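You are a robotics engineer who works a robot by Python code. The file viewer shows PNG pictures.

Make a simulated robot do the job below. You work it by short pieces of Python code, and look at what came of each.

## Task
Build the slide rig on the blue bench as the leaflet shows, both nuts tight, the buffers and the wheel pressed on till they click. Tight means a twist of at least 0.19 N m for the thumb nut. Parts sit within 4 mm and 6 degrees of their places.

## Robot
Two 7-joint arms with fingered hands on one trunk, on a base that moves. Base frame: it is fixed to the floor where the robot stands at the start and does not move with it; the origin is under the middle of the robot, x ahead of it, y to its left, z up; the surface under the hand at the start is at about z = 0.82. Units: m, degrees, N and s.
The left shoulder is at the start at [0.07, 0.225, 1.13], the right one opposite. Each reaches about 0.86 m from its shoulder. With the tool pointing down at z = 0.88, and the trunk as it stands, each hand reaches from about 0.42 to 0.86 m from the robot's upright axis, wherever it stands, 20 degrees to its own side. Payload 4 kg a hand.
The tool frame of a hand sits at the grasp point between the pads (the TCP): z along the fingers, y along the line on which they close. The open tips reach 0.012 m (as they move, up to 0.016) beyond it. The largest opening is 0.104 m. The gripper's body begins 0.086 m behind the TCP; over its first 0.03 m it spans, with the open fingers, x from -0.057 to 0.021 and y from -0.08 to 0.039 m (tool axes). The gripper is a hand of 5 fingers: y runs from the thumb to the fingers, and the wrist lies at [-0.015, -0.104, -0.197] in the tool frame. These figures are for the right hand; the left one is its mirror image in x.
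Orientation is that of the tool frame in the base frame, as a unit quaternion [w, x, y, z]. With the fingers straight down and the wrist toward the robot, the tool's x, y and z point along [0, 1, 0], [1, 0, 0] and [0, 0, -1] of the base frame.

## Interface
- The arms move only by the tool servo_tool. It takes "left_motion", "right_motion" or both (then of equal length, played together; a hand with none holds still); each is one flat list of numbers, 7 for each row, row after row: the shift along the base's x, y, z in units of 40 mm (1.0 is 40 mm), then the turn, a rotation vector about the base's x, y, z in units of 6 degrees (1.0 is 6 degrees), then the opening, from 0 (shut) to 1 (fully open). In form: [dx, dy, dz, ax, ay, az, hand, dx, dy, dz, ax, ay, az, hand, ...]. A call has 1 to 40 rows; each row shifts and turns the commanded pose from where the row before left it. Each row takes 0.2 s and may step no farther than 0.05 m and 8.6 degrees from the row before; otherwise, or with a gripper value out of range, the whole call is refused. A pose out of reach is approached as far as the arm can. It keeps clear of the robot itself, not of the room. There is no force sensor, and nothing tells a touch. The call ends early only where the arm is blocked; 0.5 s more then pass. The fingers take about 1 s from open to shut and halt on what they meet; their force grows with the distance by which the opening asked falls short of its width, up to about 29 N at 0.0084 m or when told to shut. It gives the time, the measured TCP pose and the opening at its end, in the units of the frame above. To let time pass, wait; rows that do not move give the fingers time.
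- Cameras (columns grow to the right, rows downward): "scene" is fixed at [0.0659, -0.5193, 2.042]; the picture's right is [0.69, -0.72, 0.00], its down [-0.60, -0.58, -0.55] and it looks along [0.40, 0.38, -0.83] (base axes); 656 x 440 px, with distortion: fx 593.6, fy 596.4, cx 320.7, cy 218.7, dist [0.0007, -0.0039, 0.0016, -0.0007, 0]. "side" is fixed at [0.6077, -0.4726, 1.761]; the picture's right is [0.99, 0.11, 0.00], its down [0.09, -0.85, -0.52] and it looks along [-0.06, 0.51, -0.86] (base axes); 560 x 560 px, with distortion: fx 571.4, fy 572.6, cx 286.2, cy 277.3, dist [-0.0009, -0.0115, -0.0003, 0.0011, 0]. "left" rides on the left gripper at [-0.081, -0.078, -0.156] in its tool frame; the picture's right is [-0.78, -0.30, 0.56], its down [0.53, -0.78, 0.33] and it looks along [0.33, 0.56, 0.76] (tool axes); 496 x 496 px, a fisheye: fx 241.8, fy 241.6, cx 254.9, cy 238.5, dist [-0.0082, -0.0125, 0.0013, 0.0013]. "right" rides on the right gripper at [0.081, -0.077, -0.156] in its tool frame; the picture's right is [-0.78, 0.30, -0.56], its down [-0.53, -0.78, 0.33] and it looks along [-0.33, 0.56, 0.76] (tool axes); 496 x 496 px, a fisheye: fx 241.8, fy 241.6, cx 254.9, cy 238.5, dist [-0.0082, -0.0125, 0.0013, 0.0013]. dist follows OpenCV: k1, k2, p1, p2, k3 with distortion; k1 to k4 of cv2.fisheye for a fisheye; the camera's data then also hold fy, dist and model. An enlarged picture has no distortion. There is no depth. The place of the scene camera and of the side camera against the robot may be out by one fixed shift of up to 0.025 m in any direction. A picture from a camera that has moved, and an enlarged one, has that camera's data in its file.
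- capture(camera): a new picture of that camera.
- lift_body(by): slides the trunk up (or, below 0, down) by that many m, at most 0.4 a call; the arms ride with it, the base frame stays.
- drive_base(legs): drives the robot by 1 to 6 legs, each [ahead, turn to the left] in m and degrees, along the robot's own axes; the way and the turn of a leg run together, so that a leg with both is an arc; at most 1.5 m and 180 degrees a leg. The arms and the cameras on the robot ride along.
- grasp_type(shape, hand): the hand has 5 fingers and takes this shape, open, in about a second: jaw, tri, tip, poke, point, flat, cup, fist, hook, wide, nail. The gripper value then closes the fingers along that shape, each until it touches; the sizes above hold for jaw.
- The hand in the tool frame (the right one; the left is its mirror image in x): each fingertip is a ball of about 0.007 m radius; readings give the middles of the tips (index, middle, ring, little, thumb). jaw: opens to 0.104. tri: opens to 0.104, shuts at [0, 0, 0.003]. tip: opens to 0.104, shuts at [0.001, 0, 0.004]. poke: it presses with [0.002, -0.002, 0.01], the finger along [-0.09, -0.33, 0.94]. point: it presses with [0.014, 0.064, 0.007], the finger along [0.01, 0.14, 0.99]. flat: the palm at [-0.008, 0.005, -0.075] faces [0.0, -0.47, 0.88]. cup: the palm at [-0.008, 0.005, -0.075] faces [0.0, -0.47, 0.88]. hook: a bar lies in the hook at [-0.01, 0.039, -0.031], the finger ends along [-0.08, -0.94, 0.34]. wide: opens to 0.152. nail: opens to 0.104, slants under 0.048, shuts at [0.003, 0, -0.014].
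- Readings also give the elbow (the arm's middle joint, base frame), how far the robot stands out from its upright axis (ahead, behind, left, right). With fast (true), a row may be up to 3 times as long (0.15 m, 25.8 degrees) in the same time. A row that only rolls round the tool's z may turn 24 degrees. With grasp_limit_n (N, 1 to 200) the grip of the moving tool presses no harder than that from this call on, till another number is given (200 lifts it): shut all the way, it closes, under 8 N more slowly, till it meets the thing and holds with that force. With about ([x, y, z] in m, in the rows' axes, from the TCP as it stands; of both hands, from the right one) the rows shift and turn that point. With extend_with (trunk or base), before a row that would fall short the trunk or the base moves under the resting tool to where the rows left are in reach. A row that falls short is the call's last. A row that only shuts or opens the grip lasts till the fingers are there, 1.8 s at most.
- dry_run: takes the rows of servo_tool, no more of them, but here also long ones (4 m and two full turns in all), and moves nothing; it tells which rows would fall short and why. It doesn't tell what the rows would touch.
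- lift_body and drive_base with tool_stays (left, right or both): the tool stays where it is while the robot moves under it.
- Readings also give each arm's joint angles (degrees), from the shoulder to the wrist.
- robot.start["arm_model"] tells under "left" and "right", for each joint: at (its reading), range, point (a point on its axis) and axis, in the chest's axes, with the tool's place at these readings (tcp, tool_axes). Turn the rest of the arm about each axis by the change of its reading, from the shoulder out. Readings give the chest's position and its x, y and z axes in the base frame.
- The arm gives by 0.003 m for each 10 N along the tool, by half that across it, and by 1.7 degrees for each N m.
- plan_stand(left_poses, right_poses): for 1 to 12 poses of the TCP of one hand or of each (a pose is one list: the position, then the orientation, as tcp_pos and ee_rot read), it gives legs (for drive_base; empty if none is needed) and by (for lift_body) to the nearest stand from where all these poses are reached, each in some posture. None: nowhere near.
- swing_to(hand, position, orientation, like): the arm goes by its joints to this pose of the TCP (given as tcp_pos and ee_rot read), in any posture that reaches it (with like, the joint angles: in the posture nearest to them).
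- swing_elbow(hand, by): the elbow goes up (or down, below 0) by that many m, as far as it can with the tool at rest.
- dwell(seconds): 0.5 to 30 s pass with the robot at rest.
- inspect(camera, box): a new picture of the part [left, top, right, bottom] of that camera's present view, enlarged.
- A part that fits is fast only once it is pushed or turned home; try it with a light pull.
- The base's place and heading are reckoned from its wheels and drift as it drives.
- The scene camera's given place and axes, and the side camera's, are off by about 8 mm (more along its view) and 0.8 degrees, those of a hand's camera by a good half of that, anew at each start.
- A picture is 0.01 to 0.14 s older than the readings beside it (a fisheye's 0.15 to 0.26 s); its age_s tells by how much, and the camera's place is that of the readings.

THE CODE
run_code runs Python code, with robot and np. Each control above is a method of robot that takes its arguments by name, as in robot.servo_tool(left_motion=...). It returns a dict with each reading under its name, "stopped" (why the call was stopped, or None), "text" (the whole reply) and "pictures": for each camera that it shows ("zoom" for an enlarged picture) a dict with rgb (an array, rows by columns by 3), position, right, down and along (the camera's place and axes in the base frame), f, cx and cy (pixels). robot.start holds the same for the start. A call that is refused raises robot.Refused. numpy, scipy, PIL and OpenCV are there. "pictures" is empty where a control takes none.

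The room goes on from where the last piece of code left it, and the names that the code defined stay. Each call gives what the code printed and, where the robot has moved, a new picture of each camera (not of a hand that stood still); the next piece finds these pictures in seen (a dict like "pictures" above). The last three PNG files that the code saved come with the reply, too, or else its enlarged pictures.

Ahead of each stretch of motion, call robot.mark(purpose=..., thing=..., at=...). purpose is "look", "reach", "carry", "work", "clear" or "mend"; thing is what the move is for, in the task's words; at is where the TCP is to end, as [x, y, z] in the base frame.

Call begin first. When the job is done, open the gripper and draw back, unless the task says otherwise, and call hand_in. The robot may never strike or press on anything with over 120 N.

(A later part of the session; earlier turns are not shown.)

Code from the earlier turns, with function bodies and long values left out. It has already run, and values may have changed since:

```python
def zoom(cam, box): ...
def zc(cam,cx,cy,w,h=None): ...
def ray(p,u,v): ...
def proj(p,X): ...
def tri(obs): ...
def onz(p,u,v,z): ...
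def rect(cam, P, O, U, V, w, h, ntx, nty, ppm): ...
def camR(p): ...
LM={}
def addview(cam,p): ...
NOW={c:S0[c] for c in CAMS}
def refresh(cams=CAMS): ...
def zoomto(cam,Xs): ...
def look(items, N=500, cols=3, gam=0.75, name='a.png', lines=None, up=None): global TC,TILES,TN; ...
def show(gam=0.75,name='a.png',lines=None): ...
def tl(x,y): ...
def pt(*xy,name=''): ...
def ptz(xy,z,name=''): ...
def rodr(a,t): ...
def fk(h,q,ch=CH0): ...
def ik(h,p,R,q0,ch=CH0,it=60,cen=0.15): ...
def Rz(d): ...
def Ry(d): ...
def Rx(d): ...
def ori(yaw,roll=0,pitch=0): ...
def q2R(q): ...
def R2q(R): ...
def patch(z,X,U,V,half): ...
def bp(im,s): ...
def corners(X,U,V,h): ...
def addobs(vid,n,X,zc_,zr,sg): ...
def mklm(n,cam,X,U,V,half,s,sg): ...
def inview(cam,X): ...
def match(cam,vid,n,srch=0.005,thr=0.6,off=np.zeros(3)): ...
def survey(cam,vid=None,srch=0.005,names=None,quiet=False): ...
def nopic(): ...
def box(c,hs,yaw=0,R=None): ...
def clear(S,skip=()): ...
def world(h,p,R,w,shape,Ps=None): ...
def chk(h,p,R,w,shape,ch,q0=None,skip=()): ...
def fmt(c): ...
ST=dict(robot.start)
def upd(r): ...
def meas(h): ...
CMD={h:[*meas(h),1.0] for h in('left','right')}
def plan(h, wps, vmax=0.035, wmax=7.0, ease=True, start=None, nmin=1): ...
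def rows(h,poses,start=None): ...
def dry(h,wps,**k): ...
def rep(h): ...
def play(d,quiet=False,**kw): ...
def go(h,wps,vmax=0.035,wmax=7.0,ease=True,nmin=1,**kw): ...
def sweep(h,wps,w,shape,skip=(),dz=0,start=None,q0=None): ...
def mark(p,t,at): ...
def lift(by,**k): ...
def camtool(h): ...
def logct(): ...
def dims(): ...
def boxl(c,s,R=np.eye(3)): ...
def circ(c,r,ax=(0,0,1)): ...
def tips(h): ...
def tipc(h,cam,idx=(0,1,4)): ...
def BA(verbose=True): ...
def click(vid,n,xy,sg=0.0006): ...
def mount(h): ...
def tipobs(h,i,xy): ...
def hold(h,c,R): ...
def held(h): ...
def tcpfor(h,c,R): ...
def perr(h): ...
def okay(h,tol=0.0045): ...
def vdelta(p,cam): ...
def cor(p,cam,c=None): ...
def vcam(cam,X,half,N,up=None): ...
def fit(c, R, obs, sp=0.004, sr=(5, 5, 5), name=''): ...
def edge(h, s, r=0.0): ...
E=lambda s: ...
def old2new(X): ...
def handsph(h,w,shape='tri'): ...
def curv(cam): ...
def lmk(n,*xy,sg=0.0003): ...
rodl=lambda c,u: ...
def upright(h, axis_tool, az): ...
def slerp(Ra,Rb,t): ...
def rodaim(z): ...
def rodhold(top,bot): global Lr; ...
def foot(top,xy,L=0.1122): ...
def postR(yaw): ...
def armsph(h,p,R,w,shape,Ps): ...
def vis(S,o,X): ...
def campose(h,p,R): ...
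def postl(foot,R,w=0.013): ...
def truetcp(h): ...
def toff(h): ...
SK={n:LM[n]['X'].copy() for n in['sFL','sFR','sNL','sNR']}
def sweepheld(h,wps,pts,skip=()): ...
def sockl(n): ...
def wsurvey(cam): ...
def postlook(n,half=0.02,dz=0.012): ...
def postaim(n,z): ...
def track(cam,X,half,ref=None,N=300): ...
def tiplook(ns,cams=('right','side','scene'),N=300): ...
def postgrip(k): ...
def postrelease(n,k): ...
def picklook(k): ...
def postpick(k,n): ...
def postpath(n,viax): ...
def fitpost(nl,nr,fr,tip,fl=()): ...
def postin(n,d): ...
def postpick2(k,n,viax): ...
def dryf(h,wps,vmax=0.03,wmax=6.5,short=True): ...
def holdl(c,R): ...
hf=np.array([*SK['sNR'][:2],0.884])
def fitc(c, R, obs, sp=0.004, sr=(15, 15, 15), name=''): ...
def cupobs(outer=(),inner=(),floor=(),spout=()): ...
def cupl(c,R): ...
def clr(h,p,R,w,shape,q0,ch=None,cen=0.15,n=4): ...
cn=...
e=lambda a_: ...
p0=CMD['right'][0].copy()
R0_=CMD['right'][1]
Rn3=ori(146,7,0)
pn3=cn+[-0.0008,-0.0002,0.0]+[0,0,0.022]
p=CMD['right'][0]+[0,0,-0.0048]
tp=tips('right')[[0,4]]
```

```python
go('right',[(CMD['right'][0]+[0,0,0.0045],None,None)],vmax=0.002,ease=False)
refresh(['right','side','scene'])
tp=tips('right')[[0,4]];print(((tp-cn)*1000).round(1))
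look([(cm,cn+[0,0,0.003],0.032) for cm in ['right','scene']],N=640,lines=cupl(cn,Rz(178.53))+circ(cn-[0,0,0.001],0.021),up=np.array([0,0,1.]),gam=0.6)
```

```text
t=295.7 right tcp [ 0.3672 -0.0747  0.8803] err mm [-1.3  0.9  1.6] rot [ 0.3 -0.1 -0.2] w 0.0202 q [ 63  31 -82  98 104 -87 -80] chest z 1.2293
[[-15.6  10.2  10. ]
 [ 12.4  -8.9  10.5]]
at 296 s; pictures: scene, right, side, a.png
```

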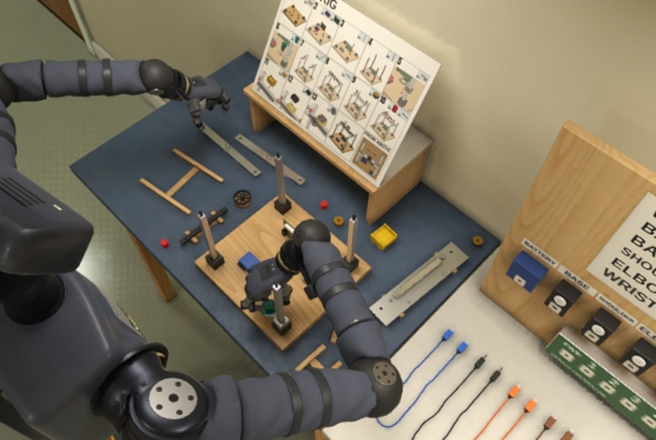

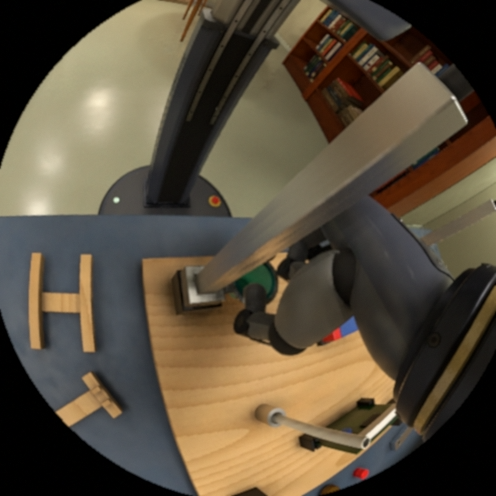

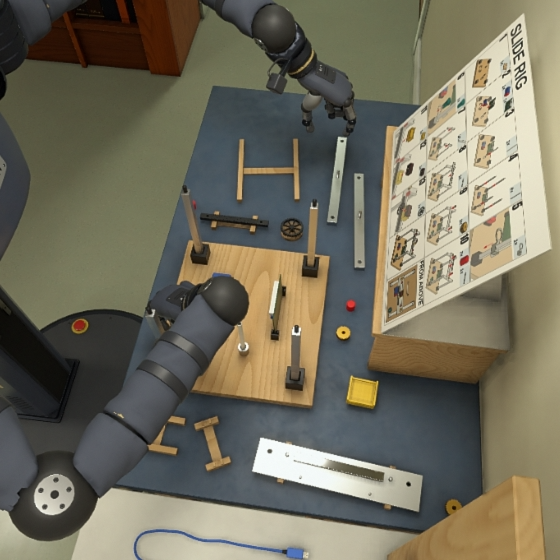

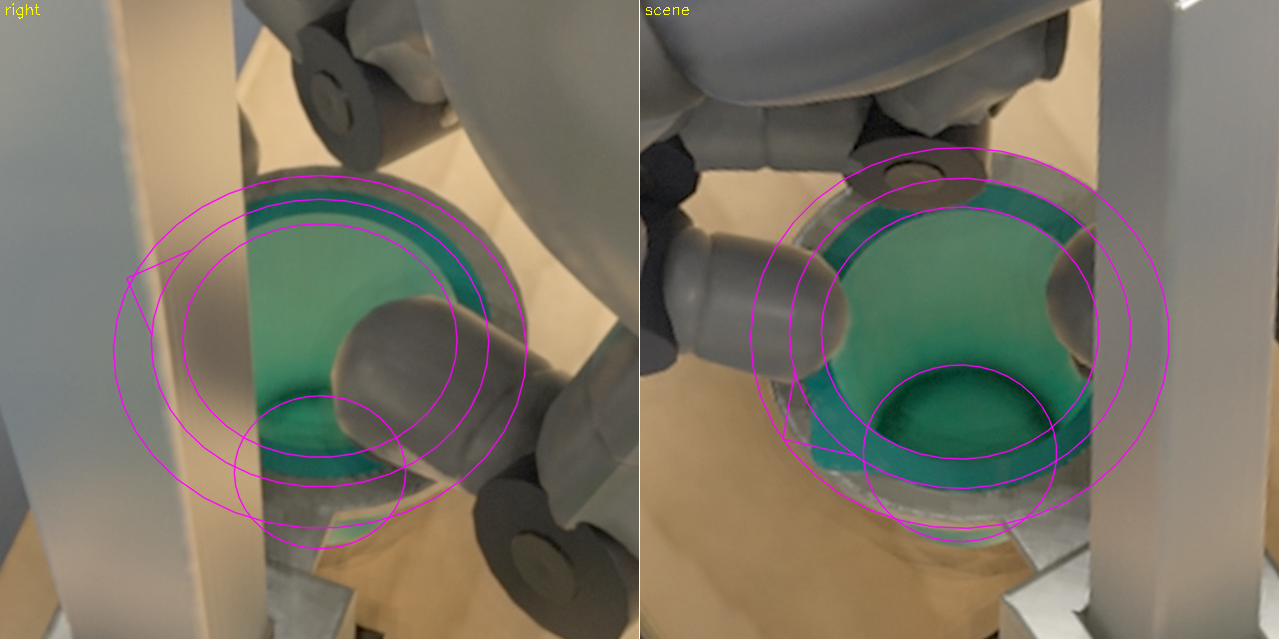

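```python
cc=np.array([0.3695,-0.0768,0.8845])
th=np.array([0,-0.0586,0.0028])
sg=1 if ori(138,0,10)[2,1]<0 else -1   # sign of pitch that lowers the index
for ps,ro,pi in [(138,0,15),(138,5,20),(146,5,15),(146,5,20),(146,0,20),(155,0,15),(130,5,20)]:
    Rt=ori(ps,ro,sg*pi);pT=cc+0.0158*e(15)+[0,0,0.0074]-Rt@th
    print(ps,ro,pi,pT.round(3),end=' ');clr('right',pT,Rt,0.104,'tip',ST['right_joint angles'],n=5)
```

```text
138 0 15 [ 0.342 -0.034  0.879] [ 67.  28. -89. 113.  85. -76. -55.] mg 31 err 0.0 [(0, 'hold', 10), (1, 'psNR', 29), (29, 'sNR', 10), (33, 'bench', 0), (36, 'board', 0)]
138 5 20 [ 0.342 -0.036  0.875] [ 70.  24. -94. 111.  85. -79. -51.] mg 33 err 0.0 [(0, 'hold', 10), (2, 'psNR', 30), (23, 'bench', 0), (30, 'sNR', 10), (32, 'board', 0)]
146 5 15 [ 0.337 -0.042  0.879] [ 70.  25. -93. 110.  91. -79. -62.] mg 34 err 0.0 [(0, 'hold', 10), (5, 'psNR', 30), (30, 'sNR', 10), (33, 'bench', 0), (45, 'board', 0)]
146 5 20 [ 0.337 -0.043  0.875] [ 71.  24. -95. 112.  86. -80. -58.] mg 32 err 0.0 [(0, 'hold', 10), (3, 'psNR', 30), (24, 'bench', 0), (30, 'sNR', 10), (40, 'board', 0)]
146 0 20 [ 0.338 -0.041  0.874] [ 69.  27. -93. 115.  82. -78. -58.] mg 29 err 0.0 [(0, 'hold', 10), (3, 'psNR', 29), (23, 'bench', 0), (30, 'sNR', 10), (38, 'board', 0)]
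155 0 15 [ 0.333 -0.048  0.879] [ 69.  28. -92. 114.  89. -79. -71.] mg 30 err 0.0 [(0, 'hold', 10), (1, 'psNR', 28), (29, 'sNR', 10), (34, 'bench', 0), (46, 'board', 10)]
130 5 20 [ 0.348 -0.031  0.875] [ 69.  24. -92. 110.  84. -78. -44.] mg 34 err 0.0 [(0, 'hold', 10), (2, 'psNR', 30), (23, 'board', 0), (23, 'bench', 0), (30, 'sNR', 10)]
at 296 s; pictures: none, as the robot has not moved
```

```python
res=[];ch=np.array(ST['chest position']);q0=np.array(ST['right_joint angles'])
for az in [10,25,165]:
 for ps in [100,115,130,145,160]:
  for ro in [0,10,20,30]:
   for pi in [0,7,14]:
    Rt=ori(ps,ro,sg*pi);pT=cc+0.0158*e(az)+[0,0,0.0074]-Rt@th
    A=chk('right',pT,Rt,0.104,'tip',ch,q0=q0,skip=('hold',))
    if A['err']<1e-3 and A['mg']>10: res.append((round(A['cl'][0]*1000),A['cl'][1:],az,ps,ro,pi,round(A['mg']),A['q'].round(0)))
for r in sorted(res,key=lambda r:-r[0])[:16]: print(r)
```

```text
(27, ('psNR', 31), 10, 145, 30, 0, 22, array([ 73.,  15., -97.,  84., 118., -93., -66.]))
(27, ('psNR', 27), 25, 115, 30, 7, 30, array([ 65.,  20., -86.,  86., 109., -85., -44.]))
(26, ('psNR', 31), 10, 160, 30, 0, 20, array([  78.,   11., -105.,   86.,  120.,  -95.,  -76.]))
(26, ('psNR', 31), 25, 145, 30, 0, 22, array([ 72.,  14., -97.,  84., 118., -93., -66.]))
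(25, ('psNR', 27), 10, 115, 30, 7, 29, array([ 65.,  20., -86.,  86., 109., -86., -44.]))
(25, ('psNR', 31), 10, 130, 30, 7, 26, array([ 70.,  16., -93.,  86., 112., -89., -54.]))
(25, ('psNR', 27), 25, 130, 30, 0, 26, array([ 67.,  18., -88.,  84., 115., -89., -56.]))
(25, ('psNR', 31), 25, 160, 30, 0, 20, array([  78.,   10., -105.,   86.,  120.,  -95.,  -76.]))
(24, ('psNR', 27), 10, 130, 30, 0, 26, array([ 67.,  19., -88.,  84., 115., -89., -56.]))
(24, ('psNR', 27), 25, 100, 30, 7, 35, array([ 61.,  23., -79.,  88., 105., -80., -34.]))
(23, ('psNR', 31), 25, 130, 30, 7, 26, array([ 70.,  16., -92.,  86., 112., -89., -54.]))
(22, ('psNR', 27), 10, 100, 30, 7, 35, array([ 61.,  24., -79.,  88., 105., -80., -34.]))
(22, ('psNR', 31), 10, 145, 30, 7, 23, array([  75.,   13., -100.,   87.,  114.,  -92.,  -64.]))
(21, ('psNR', 31), 10, 160, 30, 7, 22, array([  79.,   10., -106.,   90.,  115.,  -93.,  -73.]))
(21, ('psNR', 31), 25, 145, 30, 7, 23, array([  74.,   12., -100.,   87.,  114.,  -92.,  -64.]))
(21, ('psNR', 31), 25, 160, 30, 7, 22, array([  79.,    9., -106.,   89.,  115.,  -93.,  -73.]))
at 296 s; pictures: none, as the robot has not moved
```

```python
Rt=ori(127,30,sg*4);pT=cc+0.0158*e(20)+[0,0,0.0074]-Rt@th
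p0=CMD['right'][0].copy()
w1=[(p0+[0,0,0.03],slerp(Rn3,Rt,0.15),None),(p0+[0.0,0.012,0.05],slerp(Rn3,Rt,0.6),None),(pT+[0,0,0.035],Rt,None)]
sweep('right',w1,0.03,'tip',skip=('hold',));clr('right',pT+[0,0,0.035],Rt,0.104,'tip',q0);clr('right',pT+[0.002,-0.006,-0.002],Rt,0.104,'tip',q0)
if dryf('right',w1+[(pT,Rt,None)]):
    go('right',w1,vmax=0.015,wmax=6,quiet=True)
    upd(robot.grasp_type(shape='tip',hand='right'));CMD['right'][2]=1.0
    go('right',[(pT+[0,0,0.005],Rt,None)],vmax=0.008)
    robot.dwell(seconds=0.5);refresh(['right','side','scene'])
    tp=tips('right')[[4]];print(((tp-cc)*1000).round(1))
    look([(cm,cn+[0.003,0,0.003],0.032) for cm in ['right','scene','side']],N=640,lines=cupl(cn,Rz(178.53))+circ(cn-[0,0,0.001],0.0206)+[[t] for t in tp]+[[t,[t[0],t[1],0.8845]] for t in tp],up=np.array([0,0,1.]),gam=0.6)
```

```text
sweep right clear (0.0138, 'psNR', 10, 0) margin 26 err 0.0 q [ 72.  19. -89.  88. 116. -89. -50.]
[ 72.  19. -89.  88. 116. -89. -50.] mg 26 err 0.0 [(30, 'psNR', 10), (35, 'hold', 10), (45, 'psNL', 21), (59, 'sNR', 10)]
[ 68.  19. -89.  85. 112. -89. -54.] mg 26 err 0.0 [(-2, 'hold', 10), (22, 'psNR', 27), (25, 'sNR', 10), (32, 'bat', 9)]
8 every row is in reach
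t=300.3 right tcp [ 0.3484 -0.0261  0.898 ] err mm [-0.1 -1.2  2.2] rot [ 0.2  0.  -0. ] w 0.1005 q [ 66  18 -86  86 111 -90 -52] chest z 1.2293
[[15.   3.5 14.6]]
at 301 s; pictures: scene, right, side, a.png
```

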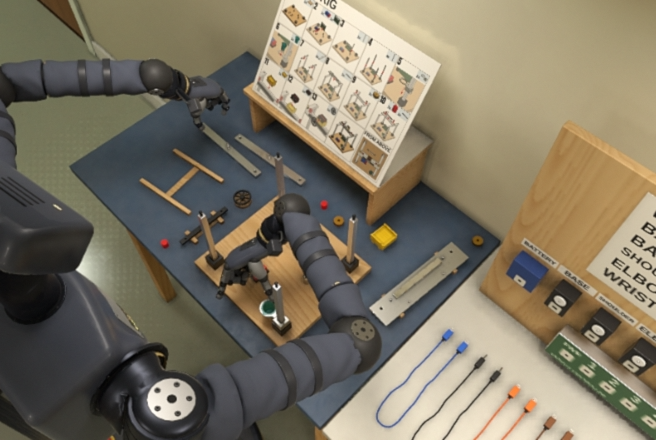

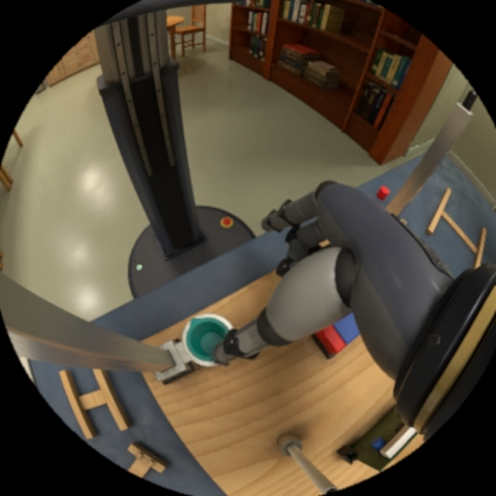

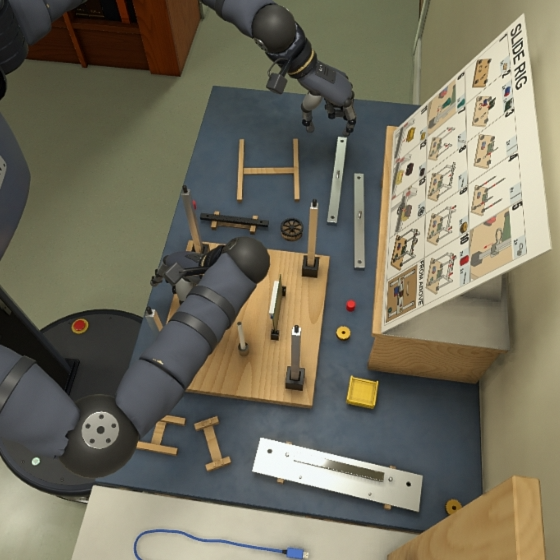

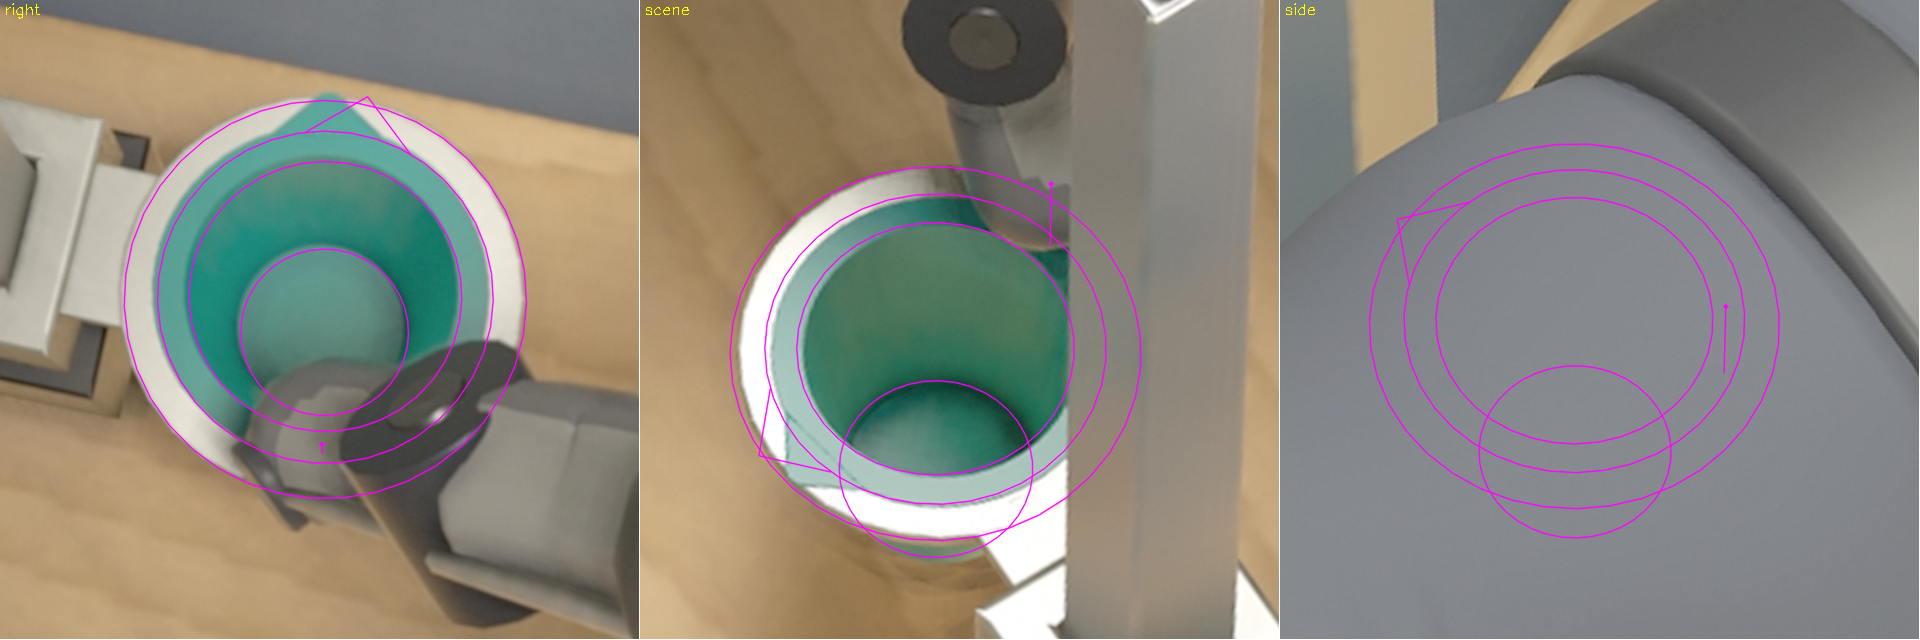

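```python
p1=pT+[0,0,-0.0028]
go('right',[(p1,Rt,None)],vmax=0.003)
print(((tips('right')[[4]]-cc)*1000).round(1))
go('right',[(p1+0.0035*e(-80),Rt,None)],vmax=0.0012,ease=False)
refresh(['right','side','scene'])
tp=tips('right')[[4]];print(((tp-cc)*1000).round(1))
look([(cm,cn+[0.003,0,0.003],0.032) for cm in ['right','scene']],N=640,lines=cupl(cn,Rz(178.53))+circ(cn-[0,0,0.001],0.0206),up=np.array([0,0,1.]),gam=0.6)
```

```text
t=302.0 right tcp [ 0.3471 -0.0247  0.8904] err mm [-1.4  0.2  2.4] rot [ 0.2  0.  -0. ] w 0.1005 q [ 65  18 -86  86 110 -90 -52] chest z 1.2293
[[13.7  4.9  7. ]]
t=303.2 right tcp [ 0.3474 -0.0282  0.8896] err mm [-1.7  0.2  1.6] rot [ 0.3 -0.1 -0. ] w 0.1005 q [ 65  18 -86  86 110 -90 -52] chest z 1.2293
[[14.   1.4  6.2]]
at 303 s; pictures: scene, right, side, a.png
```

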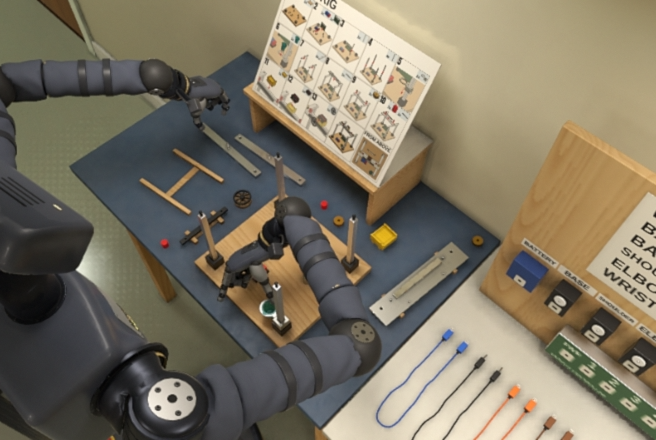

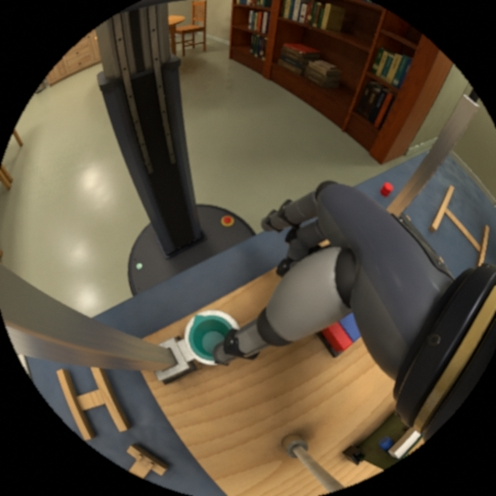

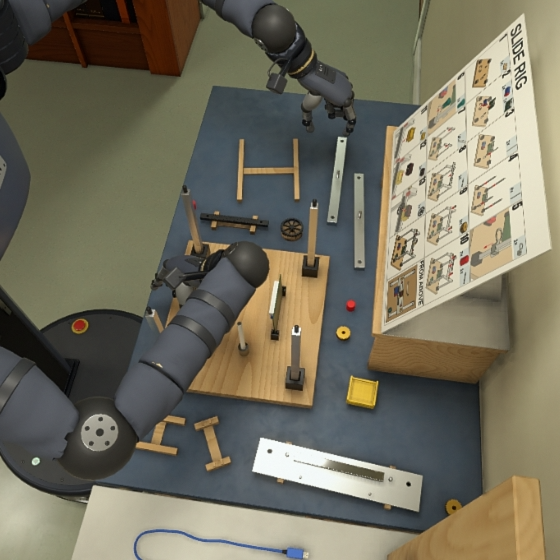

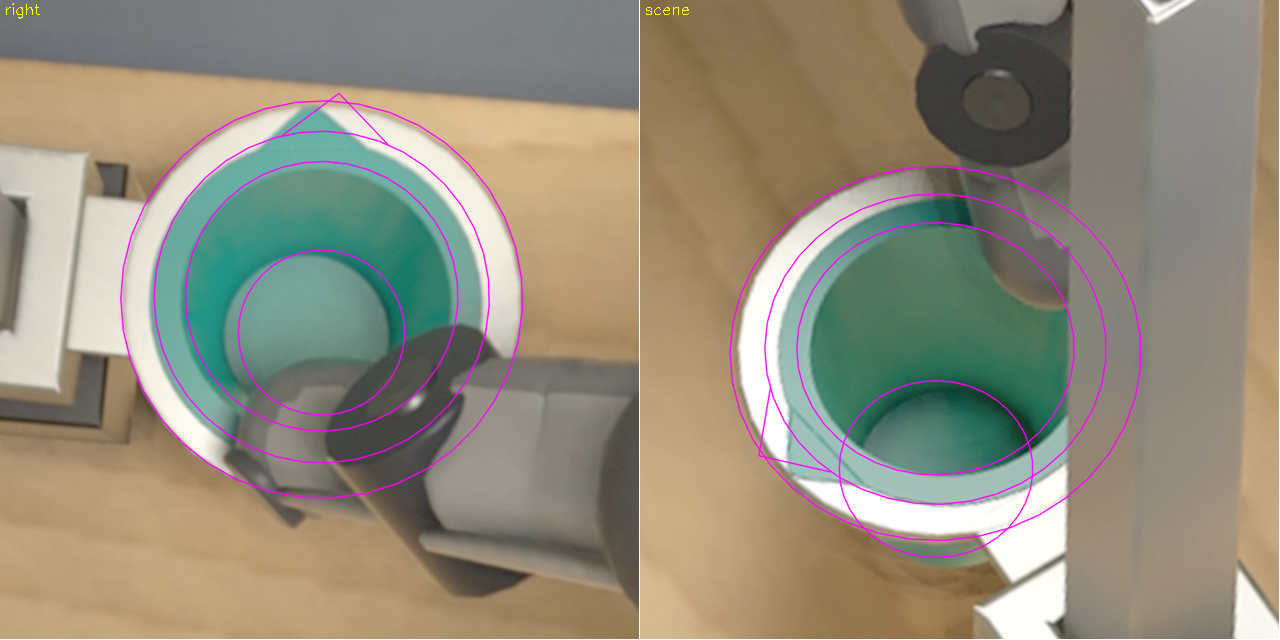

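```python
p1=CMD['right'][0]+[0,0,-0.0005]
go('right',[(p1+0.0025*e(-88),Rt,None)],vmax=0.0012,ease=False)
refresh(['right','side','scene'])
tp=tips('right')[[4]];print(((tp-cc)*1000).round(1))
look([(cm,cn+[0.003,0,0.003],0.032) for cm in ['right','scene']],N=640,lines=cupl(cn,Rz(178.53))+circ(cn-[0,0,0.001],0.0206),up=np.array([0,0,1.]),gam=0.6)
```

```text
t=304.1 right tcp [ 0.3486 -0.0287  0.8911] err mm [-0.6  2.2  3.6] rot [ 0.3 -0.1 -0. ] w 0.1005 q [ 65  19 -86  86 110 -90 -52] chest z 1.2293
[[15.2  0.9  7.7]]
at 304 s; pictures: scene, side, a.png
```

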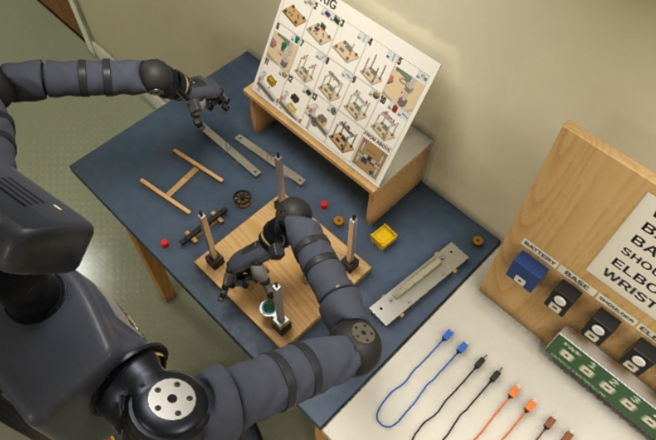

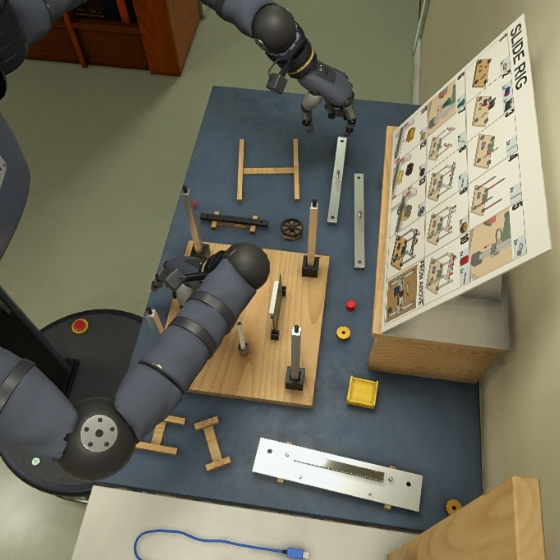

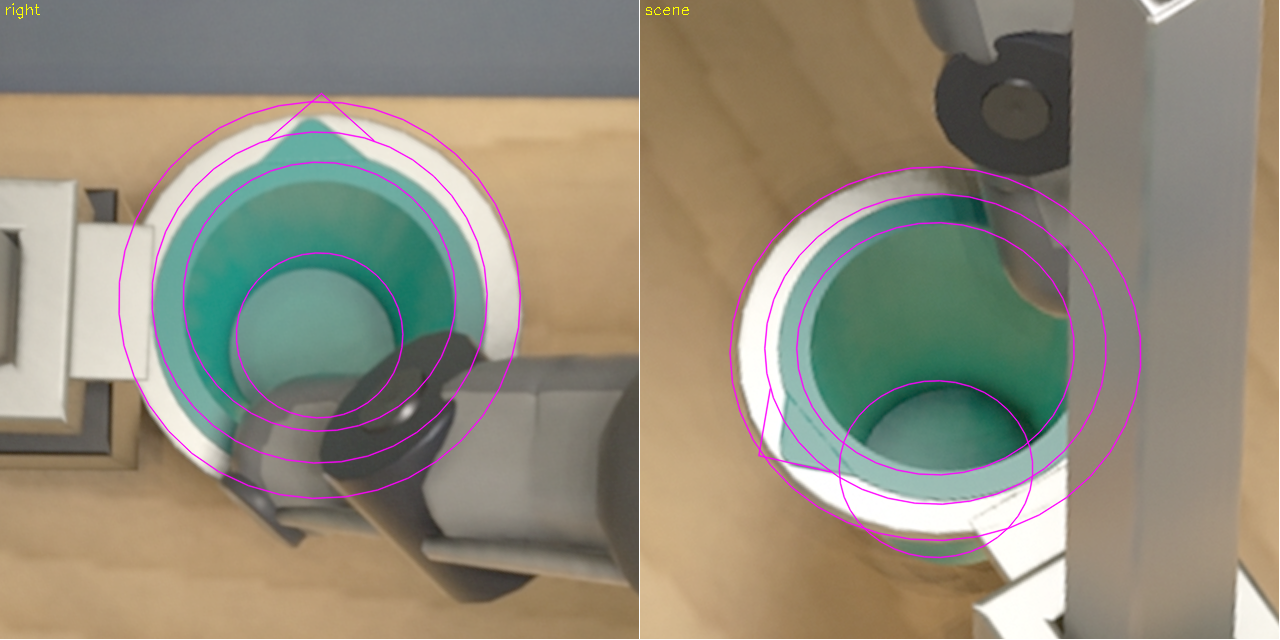

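```python
PINS={n:np.array([*SK[n][:2],1.048]) for n in ['sFL','sFR','sNL','sNR']}
ch=np.array(ST['chest position']);res=[]
tm,Rm=mount('right')
for x in [0.52,0.58,0.64]:
 for y in [-0.25,-0.30]:
  for z in [0.96,1.0,1.04]:
   for ps in [60,83,100]:
    for ro in [0,20,40,55]:
     for pi in [0,-sg*15,-sg*30]:
      R=ori(ps,ro,pi);p=np.array([x,y,z]);o=p+R@tm;Rc_=R@Rm
      ang=max(np.degrees(np.arccos(((X-o)/np.linalg.norm(X-o))@Rc_[:,2])) for X in PINS.values())
      if ang>54: continue
      A=chk('right',p,R,0.06,'tri',ch,q0=np.array([30,50,-40,85,100,-50,0.]))
      if A['err']>1e-3 or A['mg']<20 or A['cl'][0]<0.035: continue
      S=armsph('right',p,R,0.06,'tri',A['Ps'])
      v=min(vis(S,np.array(NOW[c]['position']),X) for c in ['side','scene'] for X in PINS.values())
      vo=min(vis(handsph('right',0.06,'tri')[:-2]@np.block([[R.T,np.zeros((3,1))],[np.zeros((1,3)),np.ones((1,1))]])+[*p,0],o,X) for X in PINS.values())
      res.append((round(ang),round(float(v),3),round(float(vo),3),x,y,z,ps,ro,pi,round(A['mg']),o.round(2)))
print(len(res))
for r in sorted([r for r in res if r[1]>0.01 and r[2]>0.008],key=lambda r:abs(r[7])+abs(r[8])+abs(r[6]-83)*0.5+abs(r[3]-0.64)*100)[:12]: print(r)
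```

```text
123
(53, 0.047, 0.022, 0.58, -0.25, 1.04, 83, 0, 0, 31, array([ 0.49, -0.32,  1.2 ]))
(53, 0.092, 0.036, 0.58, -0.3, 1.04, 83, 0, 0, 28, array([ 0.49, -0.37,  1.2 ]))
(52, 0.116, 0.023, 0.52, -0.3, 1.0, 83, 0, 0, 33, array([ 0.43, -0.37,  1.16]))
(48, 0.099, 0.014, 0.52, -0.3, 1.04, 83, 0, 0, 30, array([ 0.43, -0.37,  1.2 ]))
(50, 0.063, 0.011, 0.58, -0.25, 1.0, 100, 0, 0, 25, array([ 0.51, -0.34,  1.16]))
(49, 0.108, 0.023, 0.58, -0.3, 1.0, 100, 0, 0, 23, array([ 0.51, -0.39,  1.16]))
(45, 0.09, 0.014, 0.58, -0.3, 1.04, 100, 0, 0, 21, array([ 0.51, -0.39,  1.2 ]))
(49, 0.08, 0.015, 0.52, -0.25, 0.96, 100, 0, 0, 30, array([ 0.45, -0.34,  1.12]))
(49, 0.124, 0.024, 0.52, -0.3, 0.96, 100, 0, 0, 28, array([ 0.45, -0.39,  1.12]))
(45, 0.107, 0.012, 0.52, -0.3, 1.0, 100, 0, 0, 26, array([ 0.45, -0.39,  1.16]))
(54, 0.074, 0.026, 0.58, -0.25, 1.0, 83, 0, -15, 32, array([ 0.49, -0.35,  1.13]))
(50, 0.057, 0.021, 0.58, -0.25, 1.04, 83, 0, -15, 30, array([ 0.49, -0.35,  1.17]))
at 304 s; pictures: none, as the robot has not moved
```

```python
p0=CMD['right'][0].copy();Rw_=ori(88,0,-10);pw_=np.array([0.57,-0.28,1.02])
wr=[(p0+[0,0,0.015],Rt,None),(p0+[0.004,-0.004,0.10],slerp(Rt,Rw_,0.15),0.6),(p0+[0.04,-0.02,0.20],slerp(Rt,Rw_,0.4),0.6),([0.47,-0.17,1.105],slerp(Rt,Rw_,0.75),0.6),([0.53,-0.25,1.08],Rw_,0.6),(pw_,Rw_,0.6)]
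sweep('right',wr,0.08,'tip',skip=('hold',));print(dryf('right',wr))
refresh(['left'])
b2=np.array([0.622,0.347,0.833]);b1=np.array([0.674,0.2465,0.833])
look([('left',LM['b2R']['X'] if 'X' in LM['b2R'] else b2,0.02),('side',[0.6195,0.2416,0.833],0.02),('scene',[0.6195,0.2416,0.833],0.02),('left',b2,0.025),('side',b2,0.025),('scene',b2,0.025),('side',[0.6252,0.453,0.833],0.02),('scene',[0.6252,0.453,0.833],0.02),('left',b1,0.025)],N=450,up=np.array([0,0,1.]))
```

```text
sweep right clear (0.0204, 'psNR', 10, 4) margin 25 err 0.0 q [ 66.  50. -54.  70. 115. -86. -72.]
20 every row is in reach
True
at 304 s; pictures: scene, side, a.png
```

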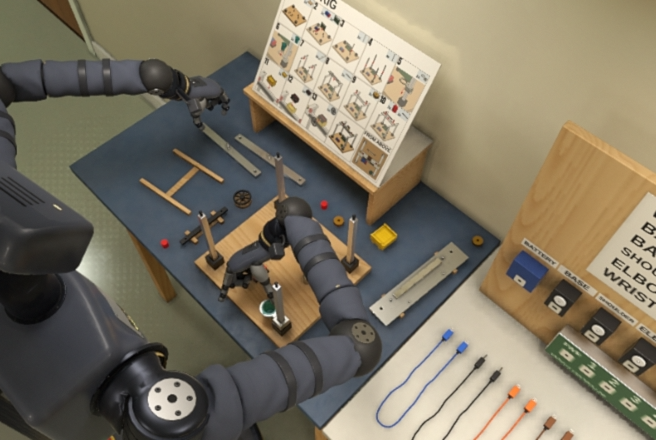

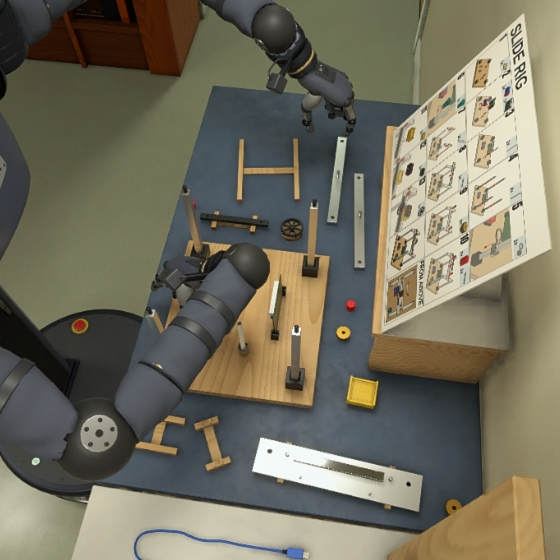

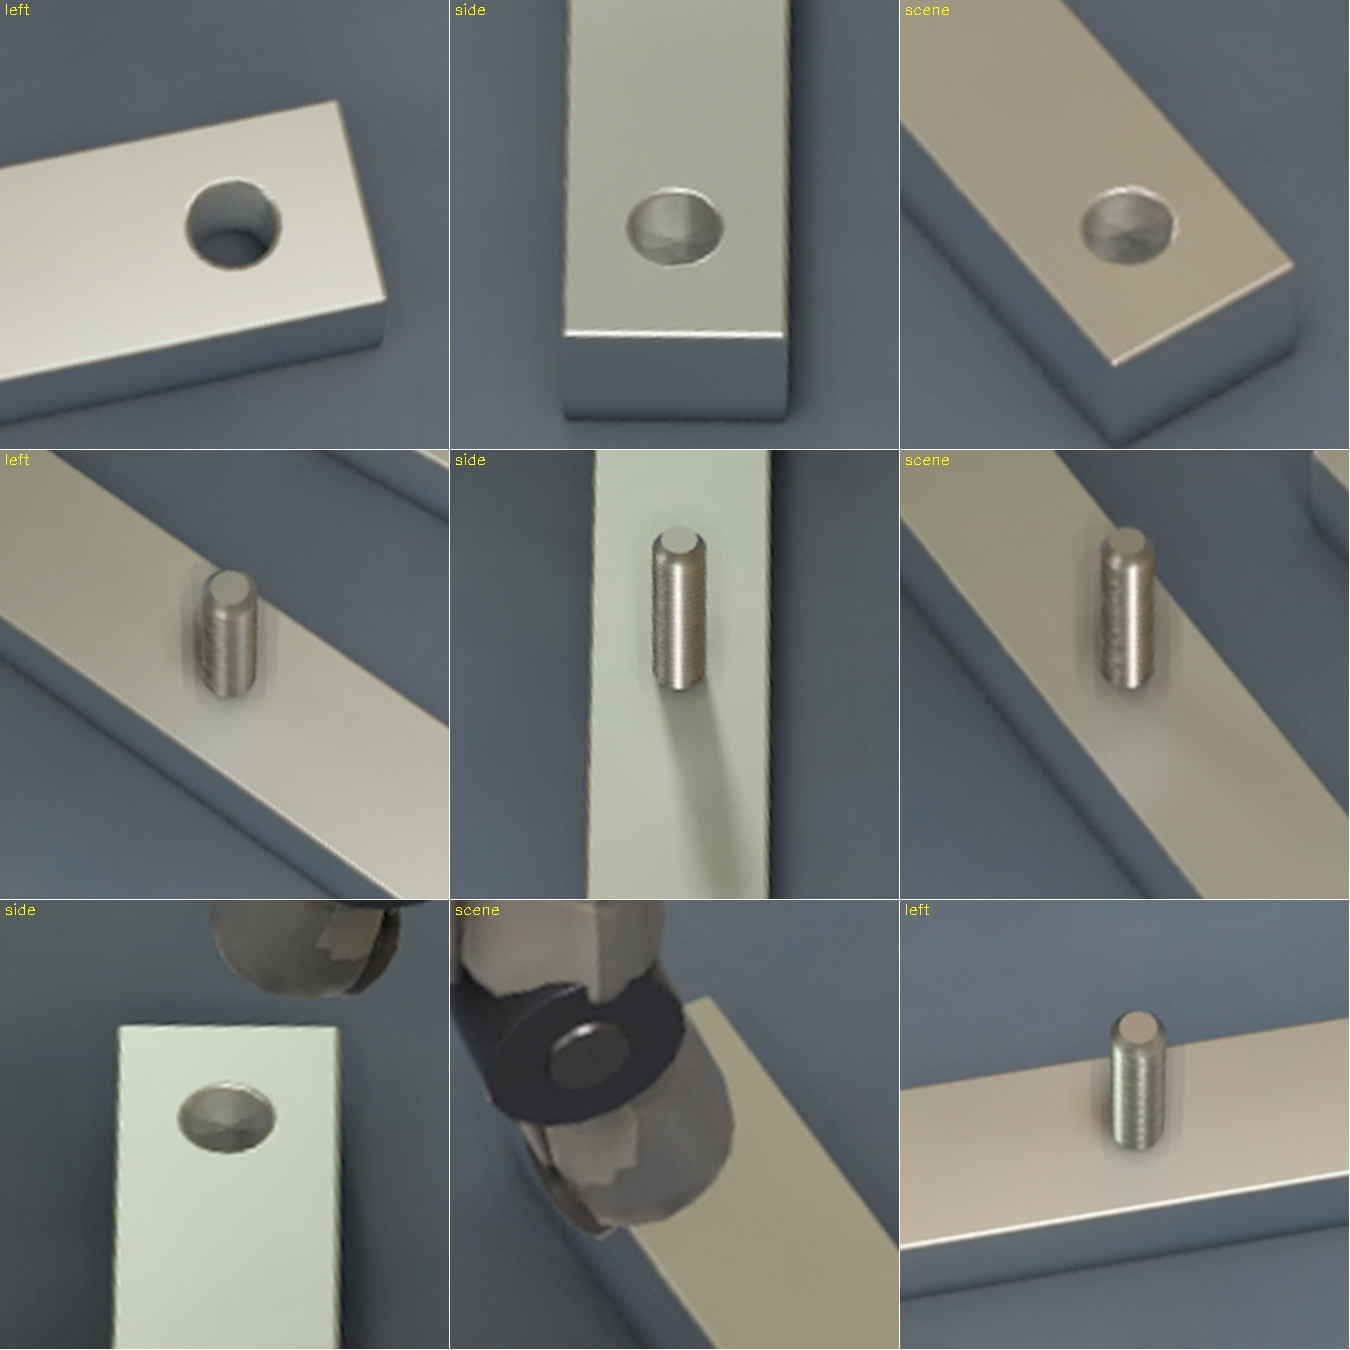

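```python
hA=pt((233,224),(675,226),(1130,225),name='hole');hB=ptz((227,1117),hA[2],name='hole far')
sT=pt((229,587),(679,540),(1127,541),name='stud top');sB=pt((229,674),(679,668),(1127,668),name='stud base')
print(np.linalg.norm(hB-hA),(hA+hB)/2,np.degrees(np.arctan2(*(hB-hA)[[1,0]])))
print([ (a_,b_,np.linalg.norm(np.array(SK[a_][:2])-SK[b_][:2]).round(4)) for a_,b_ in [('sFL','sNL'),('sFR','sNR'),('sFL','sFR'),('sNL','sNR')]])
print(ptz((565,333),hA[2]),ptz((786,335),hA[2]),ptz((119,1026),hA[2]),ptz((339,1028),hA[2]))
nopic()
```

```text
hole [0.6193 0.2407 0.8338] err [0.4 0.2 0.2]
hole far [0.6254 0.4532 0.8338]
stud top [0.6222 0.3466 0.8558] err [0.3 0.3 0.2]
stud base [0.6222 0.3465 0.8344] err [0.4 0.4 0.1]
0.2125087439717332 [0.6224 0.3469 0.8338] 88.3568738430735
[('sFL', 'sNL', np.float64(0.2123)), ('sFR', 'sNR', np.float64(0.2131)), ('sFL', 'sFR', np.float64(0.2243)), ('sNL', 'sNR', np.float64(0.2244))]
 [0.6096 0.2292 0.8338]
 [0.6291 0.2286 0.8338]
 [0.616  0.4647 0.8338]
 [0.6357 0.4641 0.8338]
[0.6096 0.2292 0.8338] [0.6291 0.2286 0.8338] [0.616  0.4647 0.8338] [0.6357 0.4641 0.8338]
at 304 s; pictures: n.png
```

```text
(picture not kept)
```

```python
bc=np.array([0.6223,0.3467,0.8338]);bR=Rz(88.36)
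Rg=ori(-1.64,0);pg=np.array([bc[0]+0.0003,bc[1]-0.0008,0.8338])
mark('clear','cup',pw_)
go('right',wr[:1],vmax=0.008,quiet=True)
upd(robot.grasp_type(shape='tri',hand='left'));CMD['left'][2]=1.0
mark('reach','beam',pg)
wl=[(pg+[-0.01,0,0.07],Rg,0.45),(pg+[0,0,0.028],Rg,0.32)]
play({'right':plan('right',wr[1:],0.03,6.5),'left':plan('left',wl,0.012)},grasp_limit_n=12)
robot.dwell(seconds=0.5);refresh()
def beaml(c,R): return boxl(c-R[:,2]*0.00625,[0.236,0.0196,0.0125],R)+sum([circ(c+R@[s*0.10625,0,0],0.00425,R[:,2]) for s in(-1,1)],[])+[[c,c+R[:,2]*0.022]]
tp=tips('left')[[0,1,4]];print(((tp-bc)@bR*1000).round(1));toff('left')
look([(cm,bc+[0,0,0.012],0.045) for cm in ['left','side','scene']]+[(cm,cn,0.04) for cm in ['right','side','scene']],N=500,lines=beaml(bc,bR)+[[t] for t in tp]+cupl(cn,Rz(178.53))+holdl(hf,Rz(88.53))[:1],up=np.array([0,0,1.]))
```

```text
t=310.6 right tcp [ 0.5681 -0.2802  1.0208] err mm [-1.9 -0.2  0.8] rot [-0.2  0.1 -0.2] w 0.0643 q [ 70  53 -62  71 119 -83 -73] chest z 1.2312
t=310.6 left tcp [0.6225 0.3467 0.8606] err mm [-0.1  0.8 -1.2] rot [-0.2  0.   0.2] w 0.0348 q [  78   57 -104   85   56  -36   48] chest z 1.2312
[[ -8.5 -23.7  23.3]
 [  9.7 -24.1  23. ]
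 [  0.1  23.8  24. ]]
left true-cmd [0.5 1.5 0.2] read-cmd [-0.1  0.8 -1.2]
at 311 s; pictures: scene, right, left, side, a.png
```

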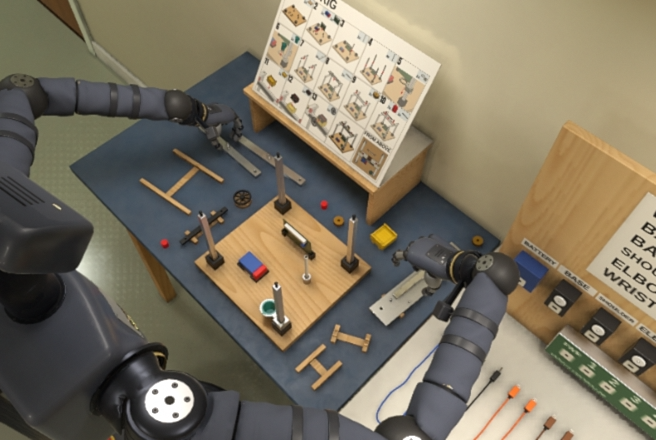

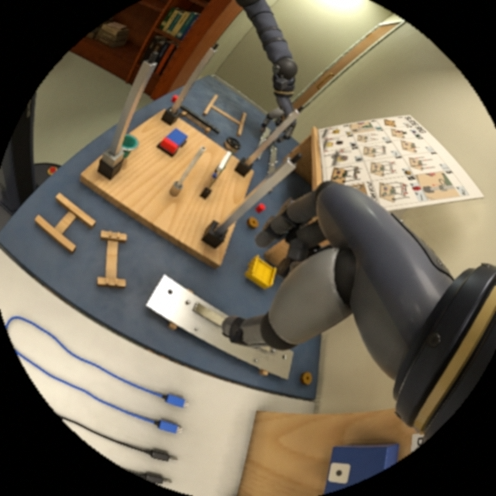

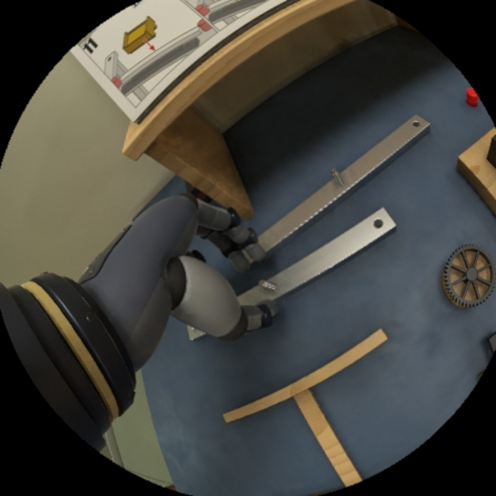

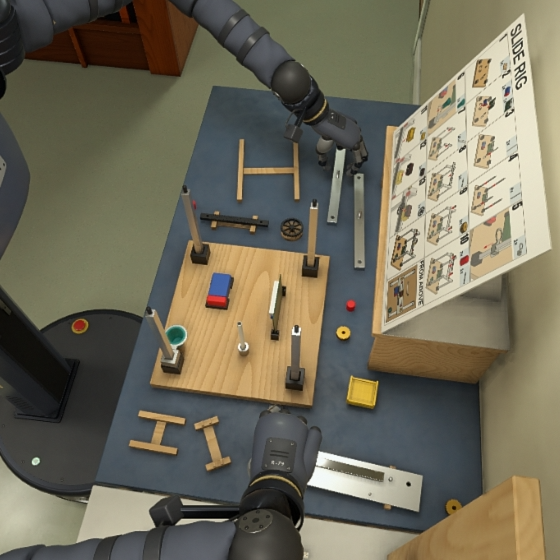

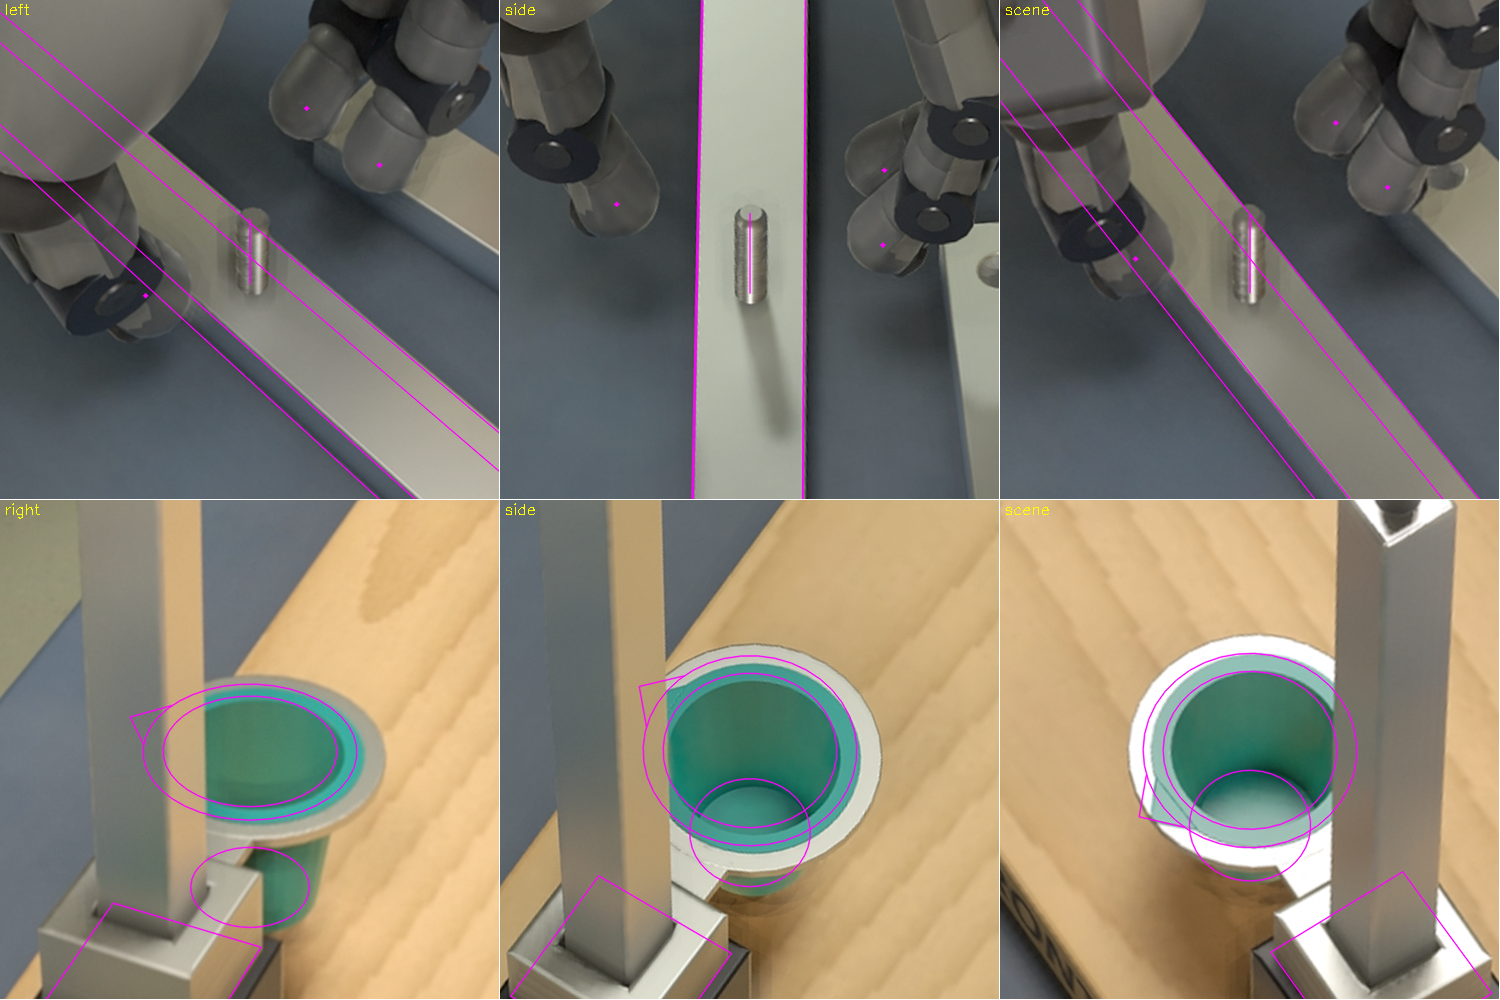

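```python
pg2=pg+[-0.0002,-0.0008,0]
go('left',[(pg2,Rg,0.32)],vmax=0.01);okay('left')
go('left',[(None,None,0.0)],grasp_limit_n=12);okay('left')
refresh()
tp=tips('left')[[0,1,4]];print(((tp-bc)@bR*1000).round(1))
look([(cm,bc+[0,0,0.004],0.035) for cm in ['left','side','scene']]+[(cm,hA,0.02) for cm in ['left','side','scene']],N=450,lines=beaml(bc,bR),up=np.array([0,0,1.]))
```

```text
t=312.3 left tcp [0.6219 0.3485 0.8358] err mm [-0.5  3.4  2. ] rot [-0.2 -0.2  0.2] w 0.0348 q [  75   55 -103   82   54  -33   49] chest z 1.231
t=313.6 left tcp [0.6223 0.3481 0.8342] err mm [-0.1  3.   0.4] rot [-0.2 -0.2  0. ] w 0.0173 q [  75   55 -103   82   54  -33   49] chest z 1.2305
[[ -7.2 -13.8  -3.7]
 [ 10.9 -13.7  -3.1]
 [  1.8  17.7  -2.1]]
at 314 s; pictures: scene, left, side, a.png
```

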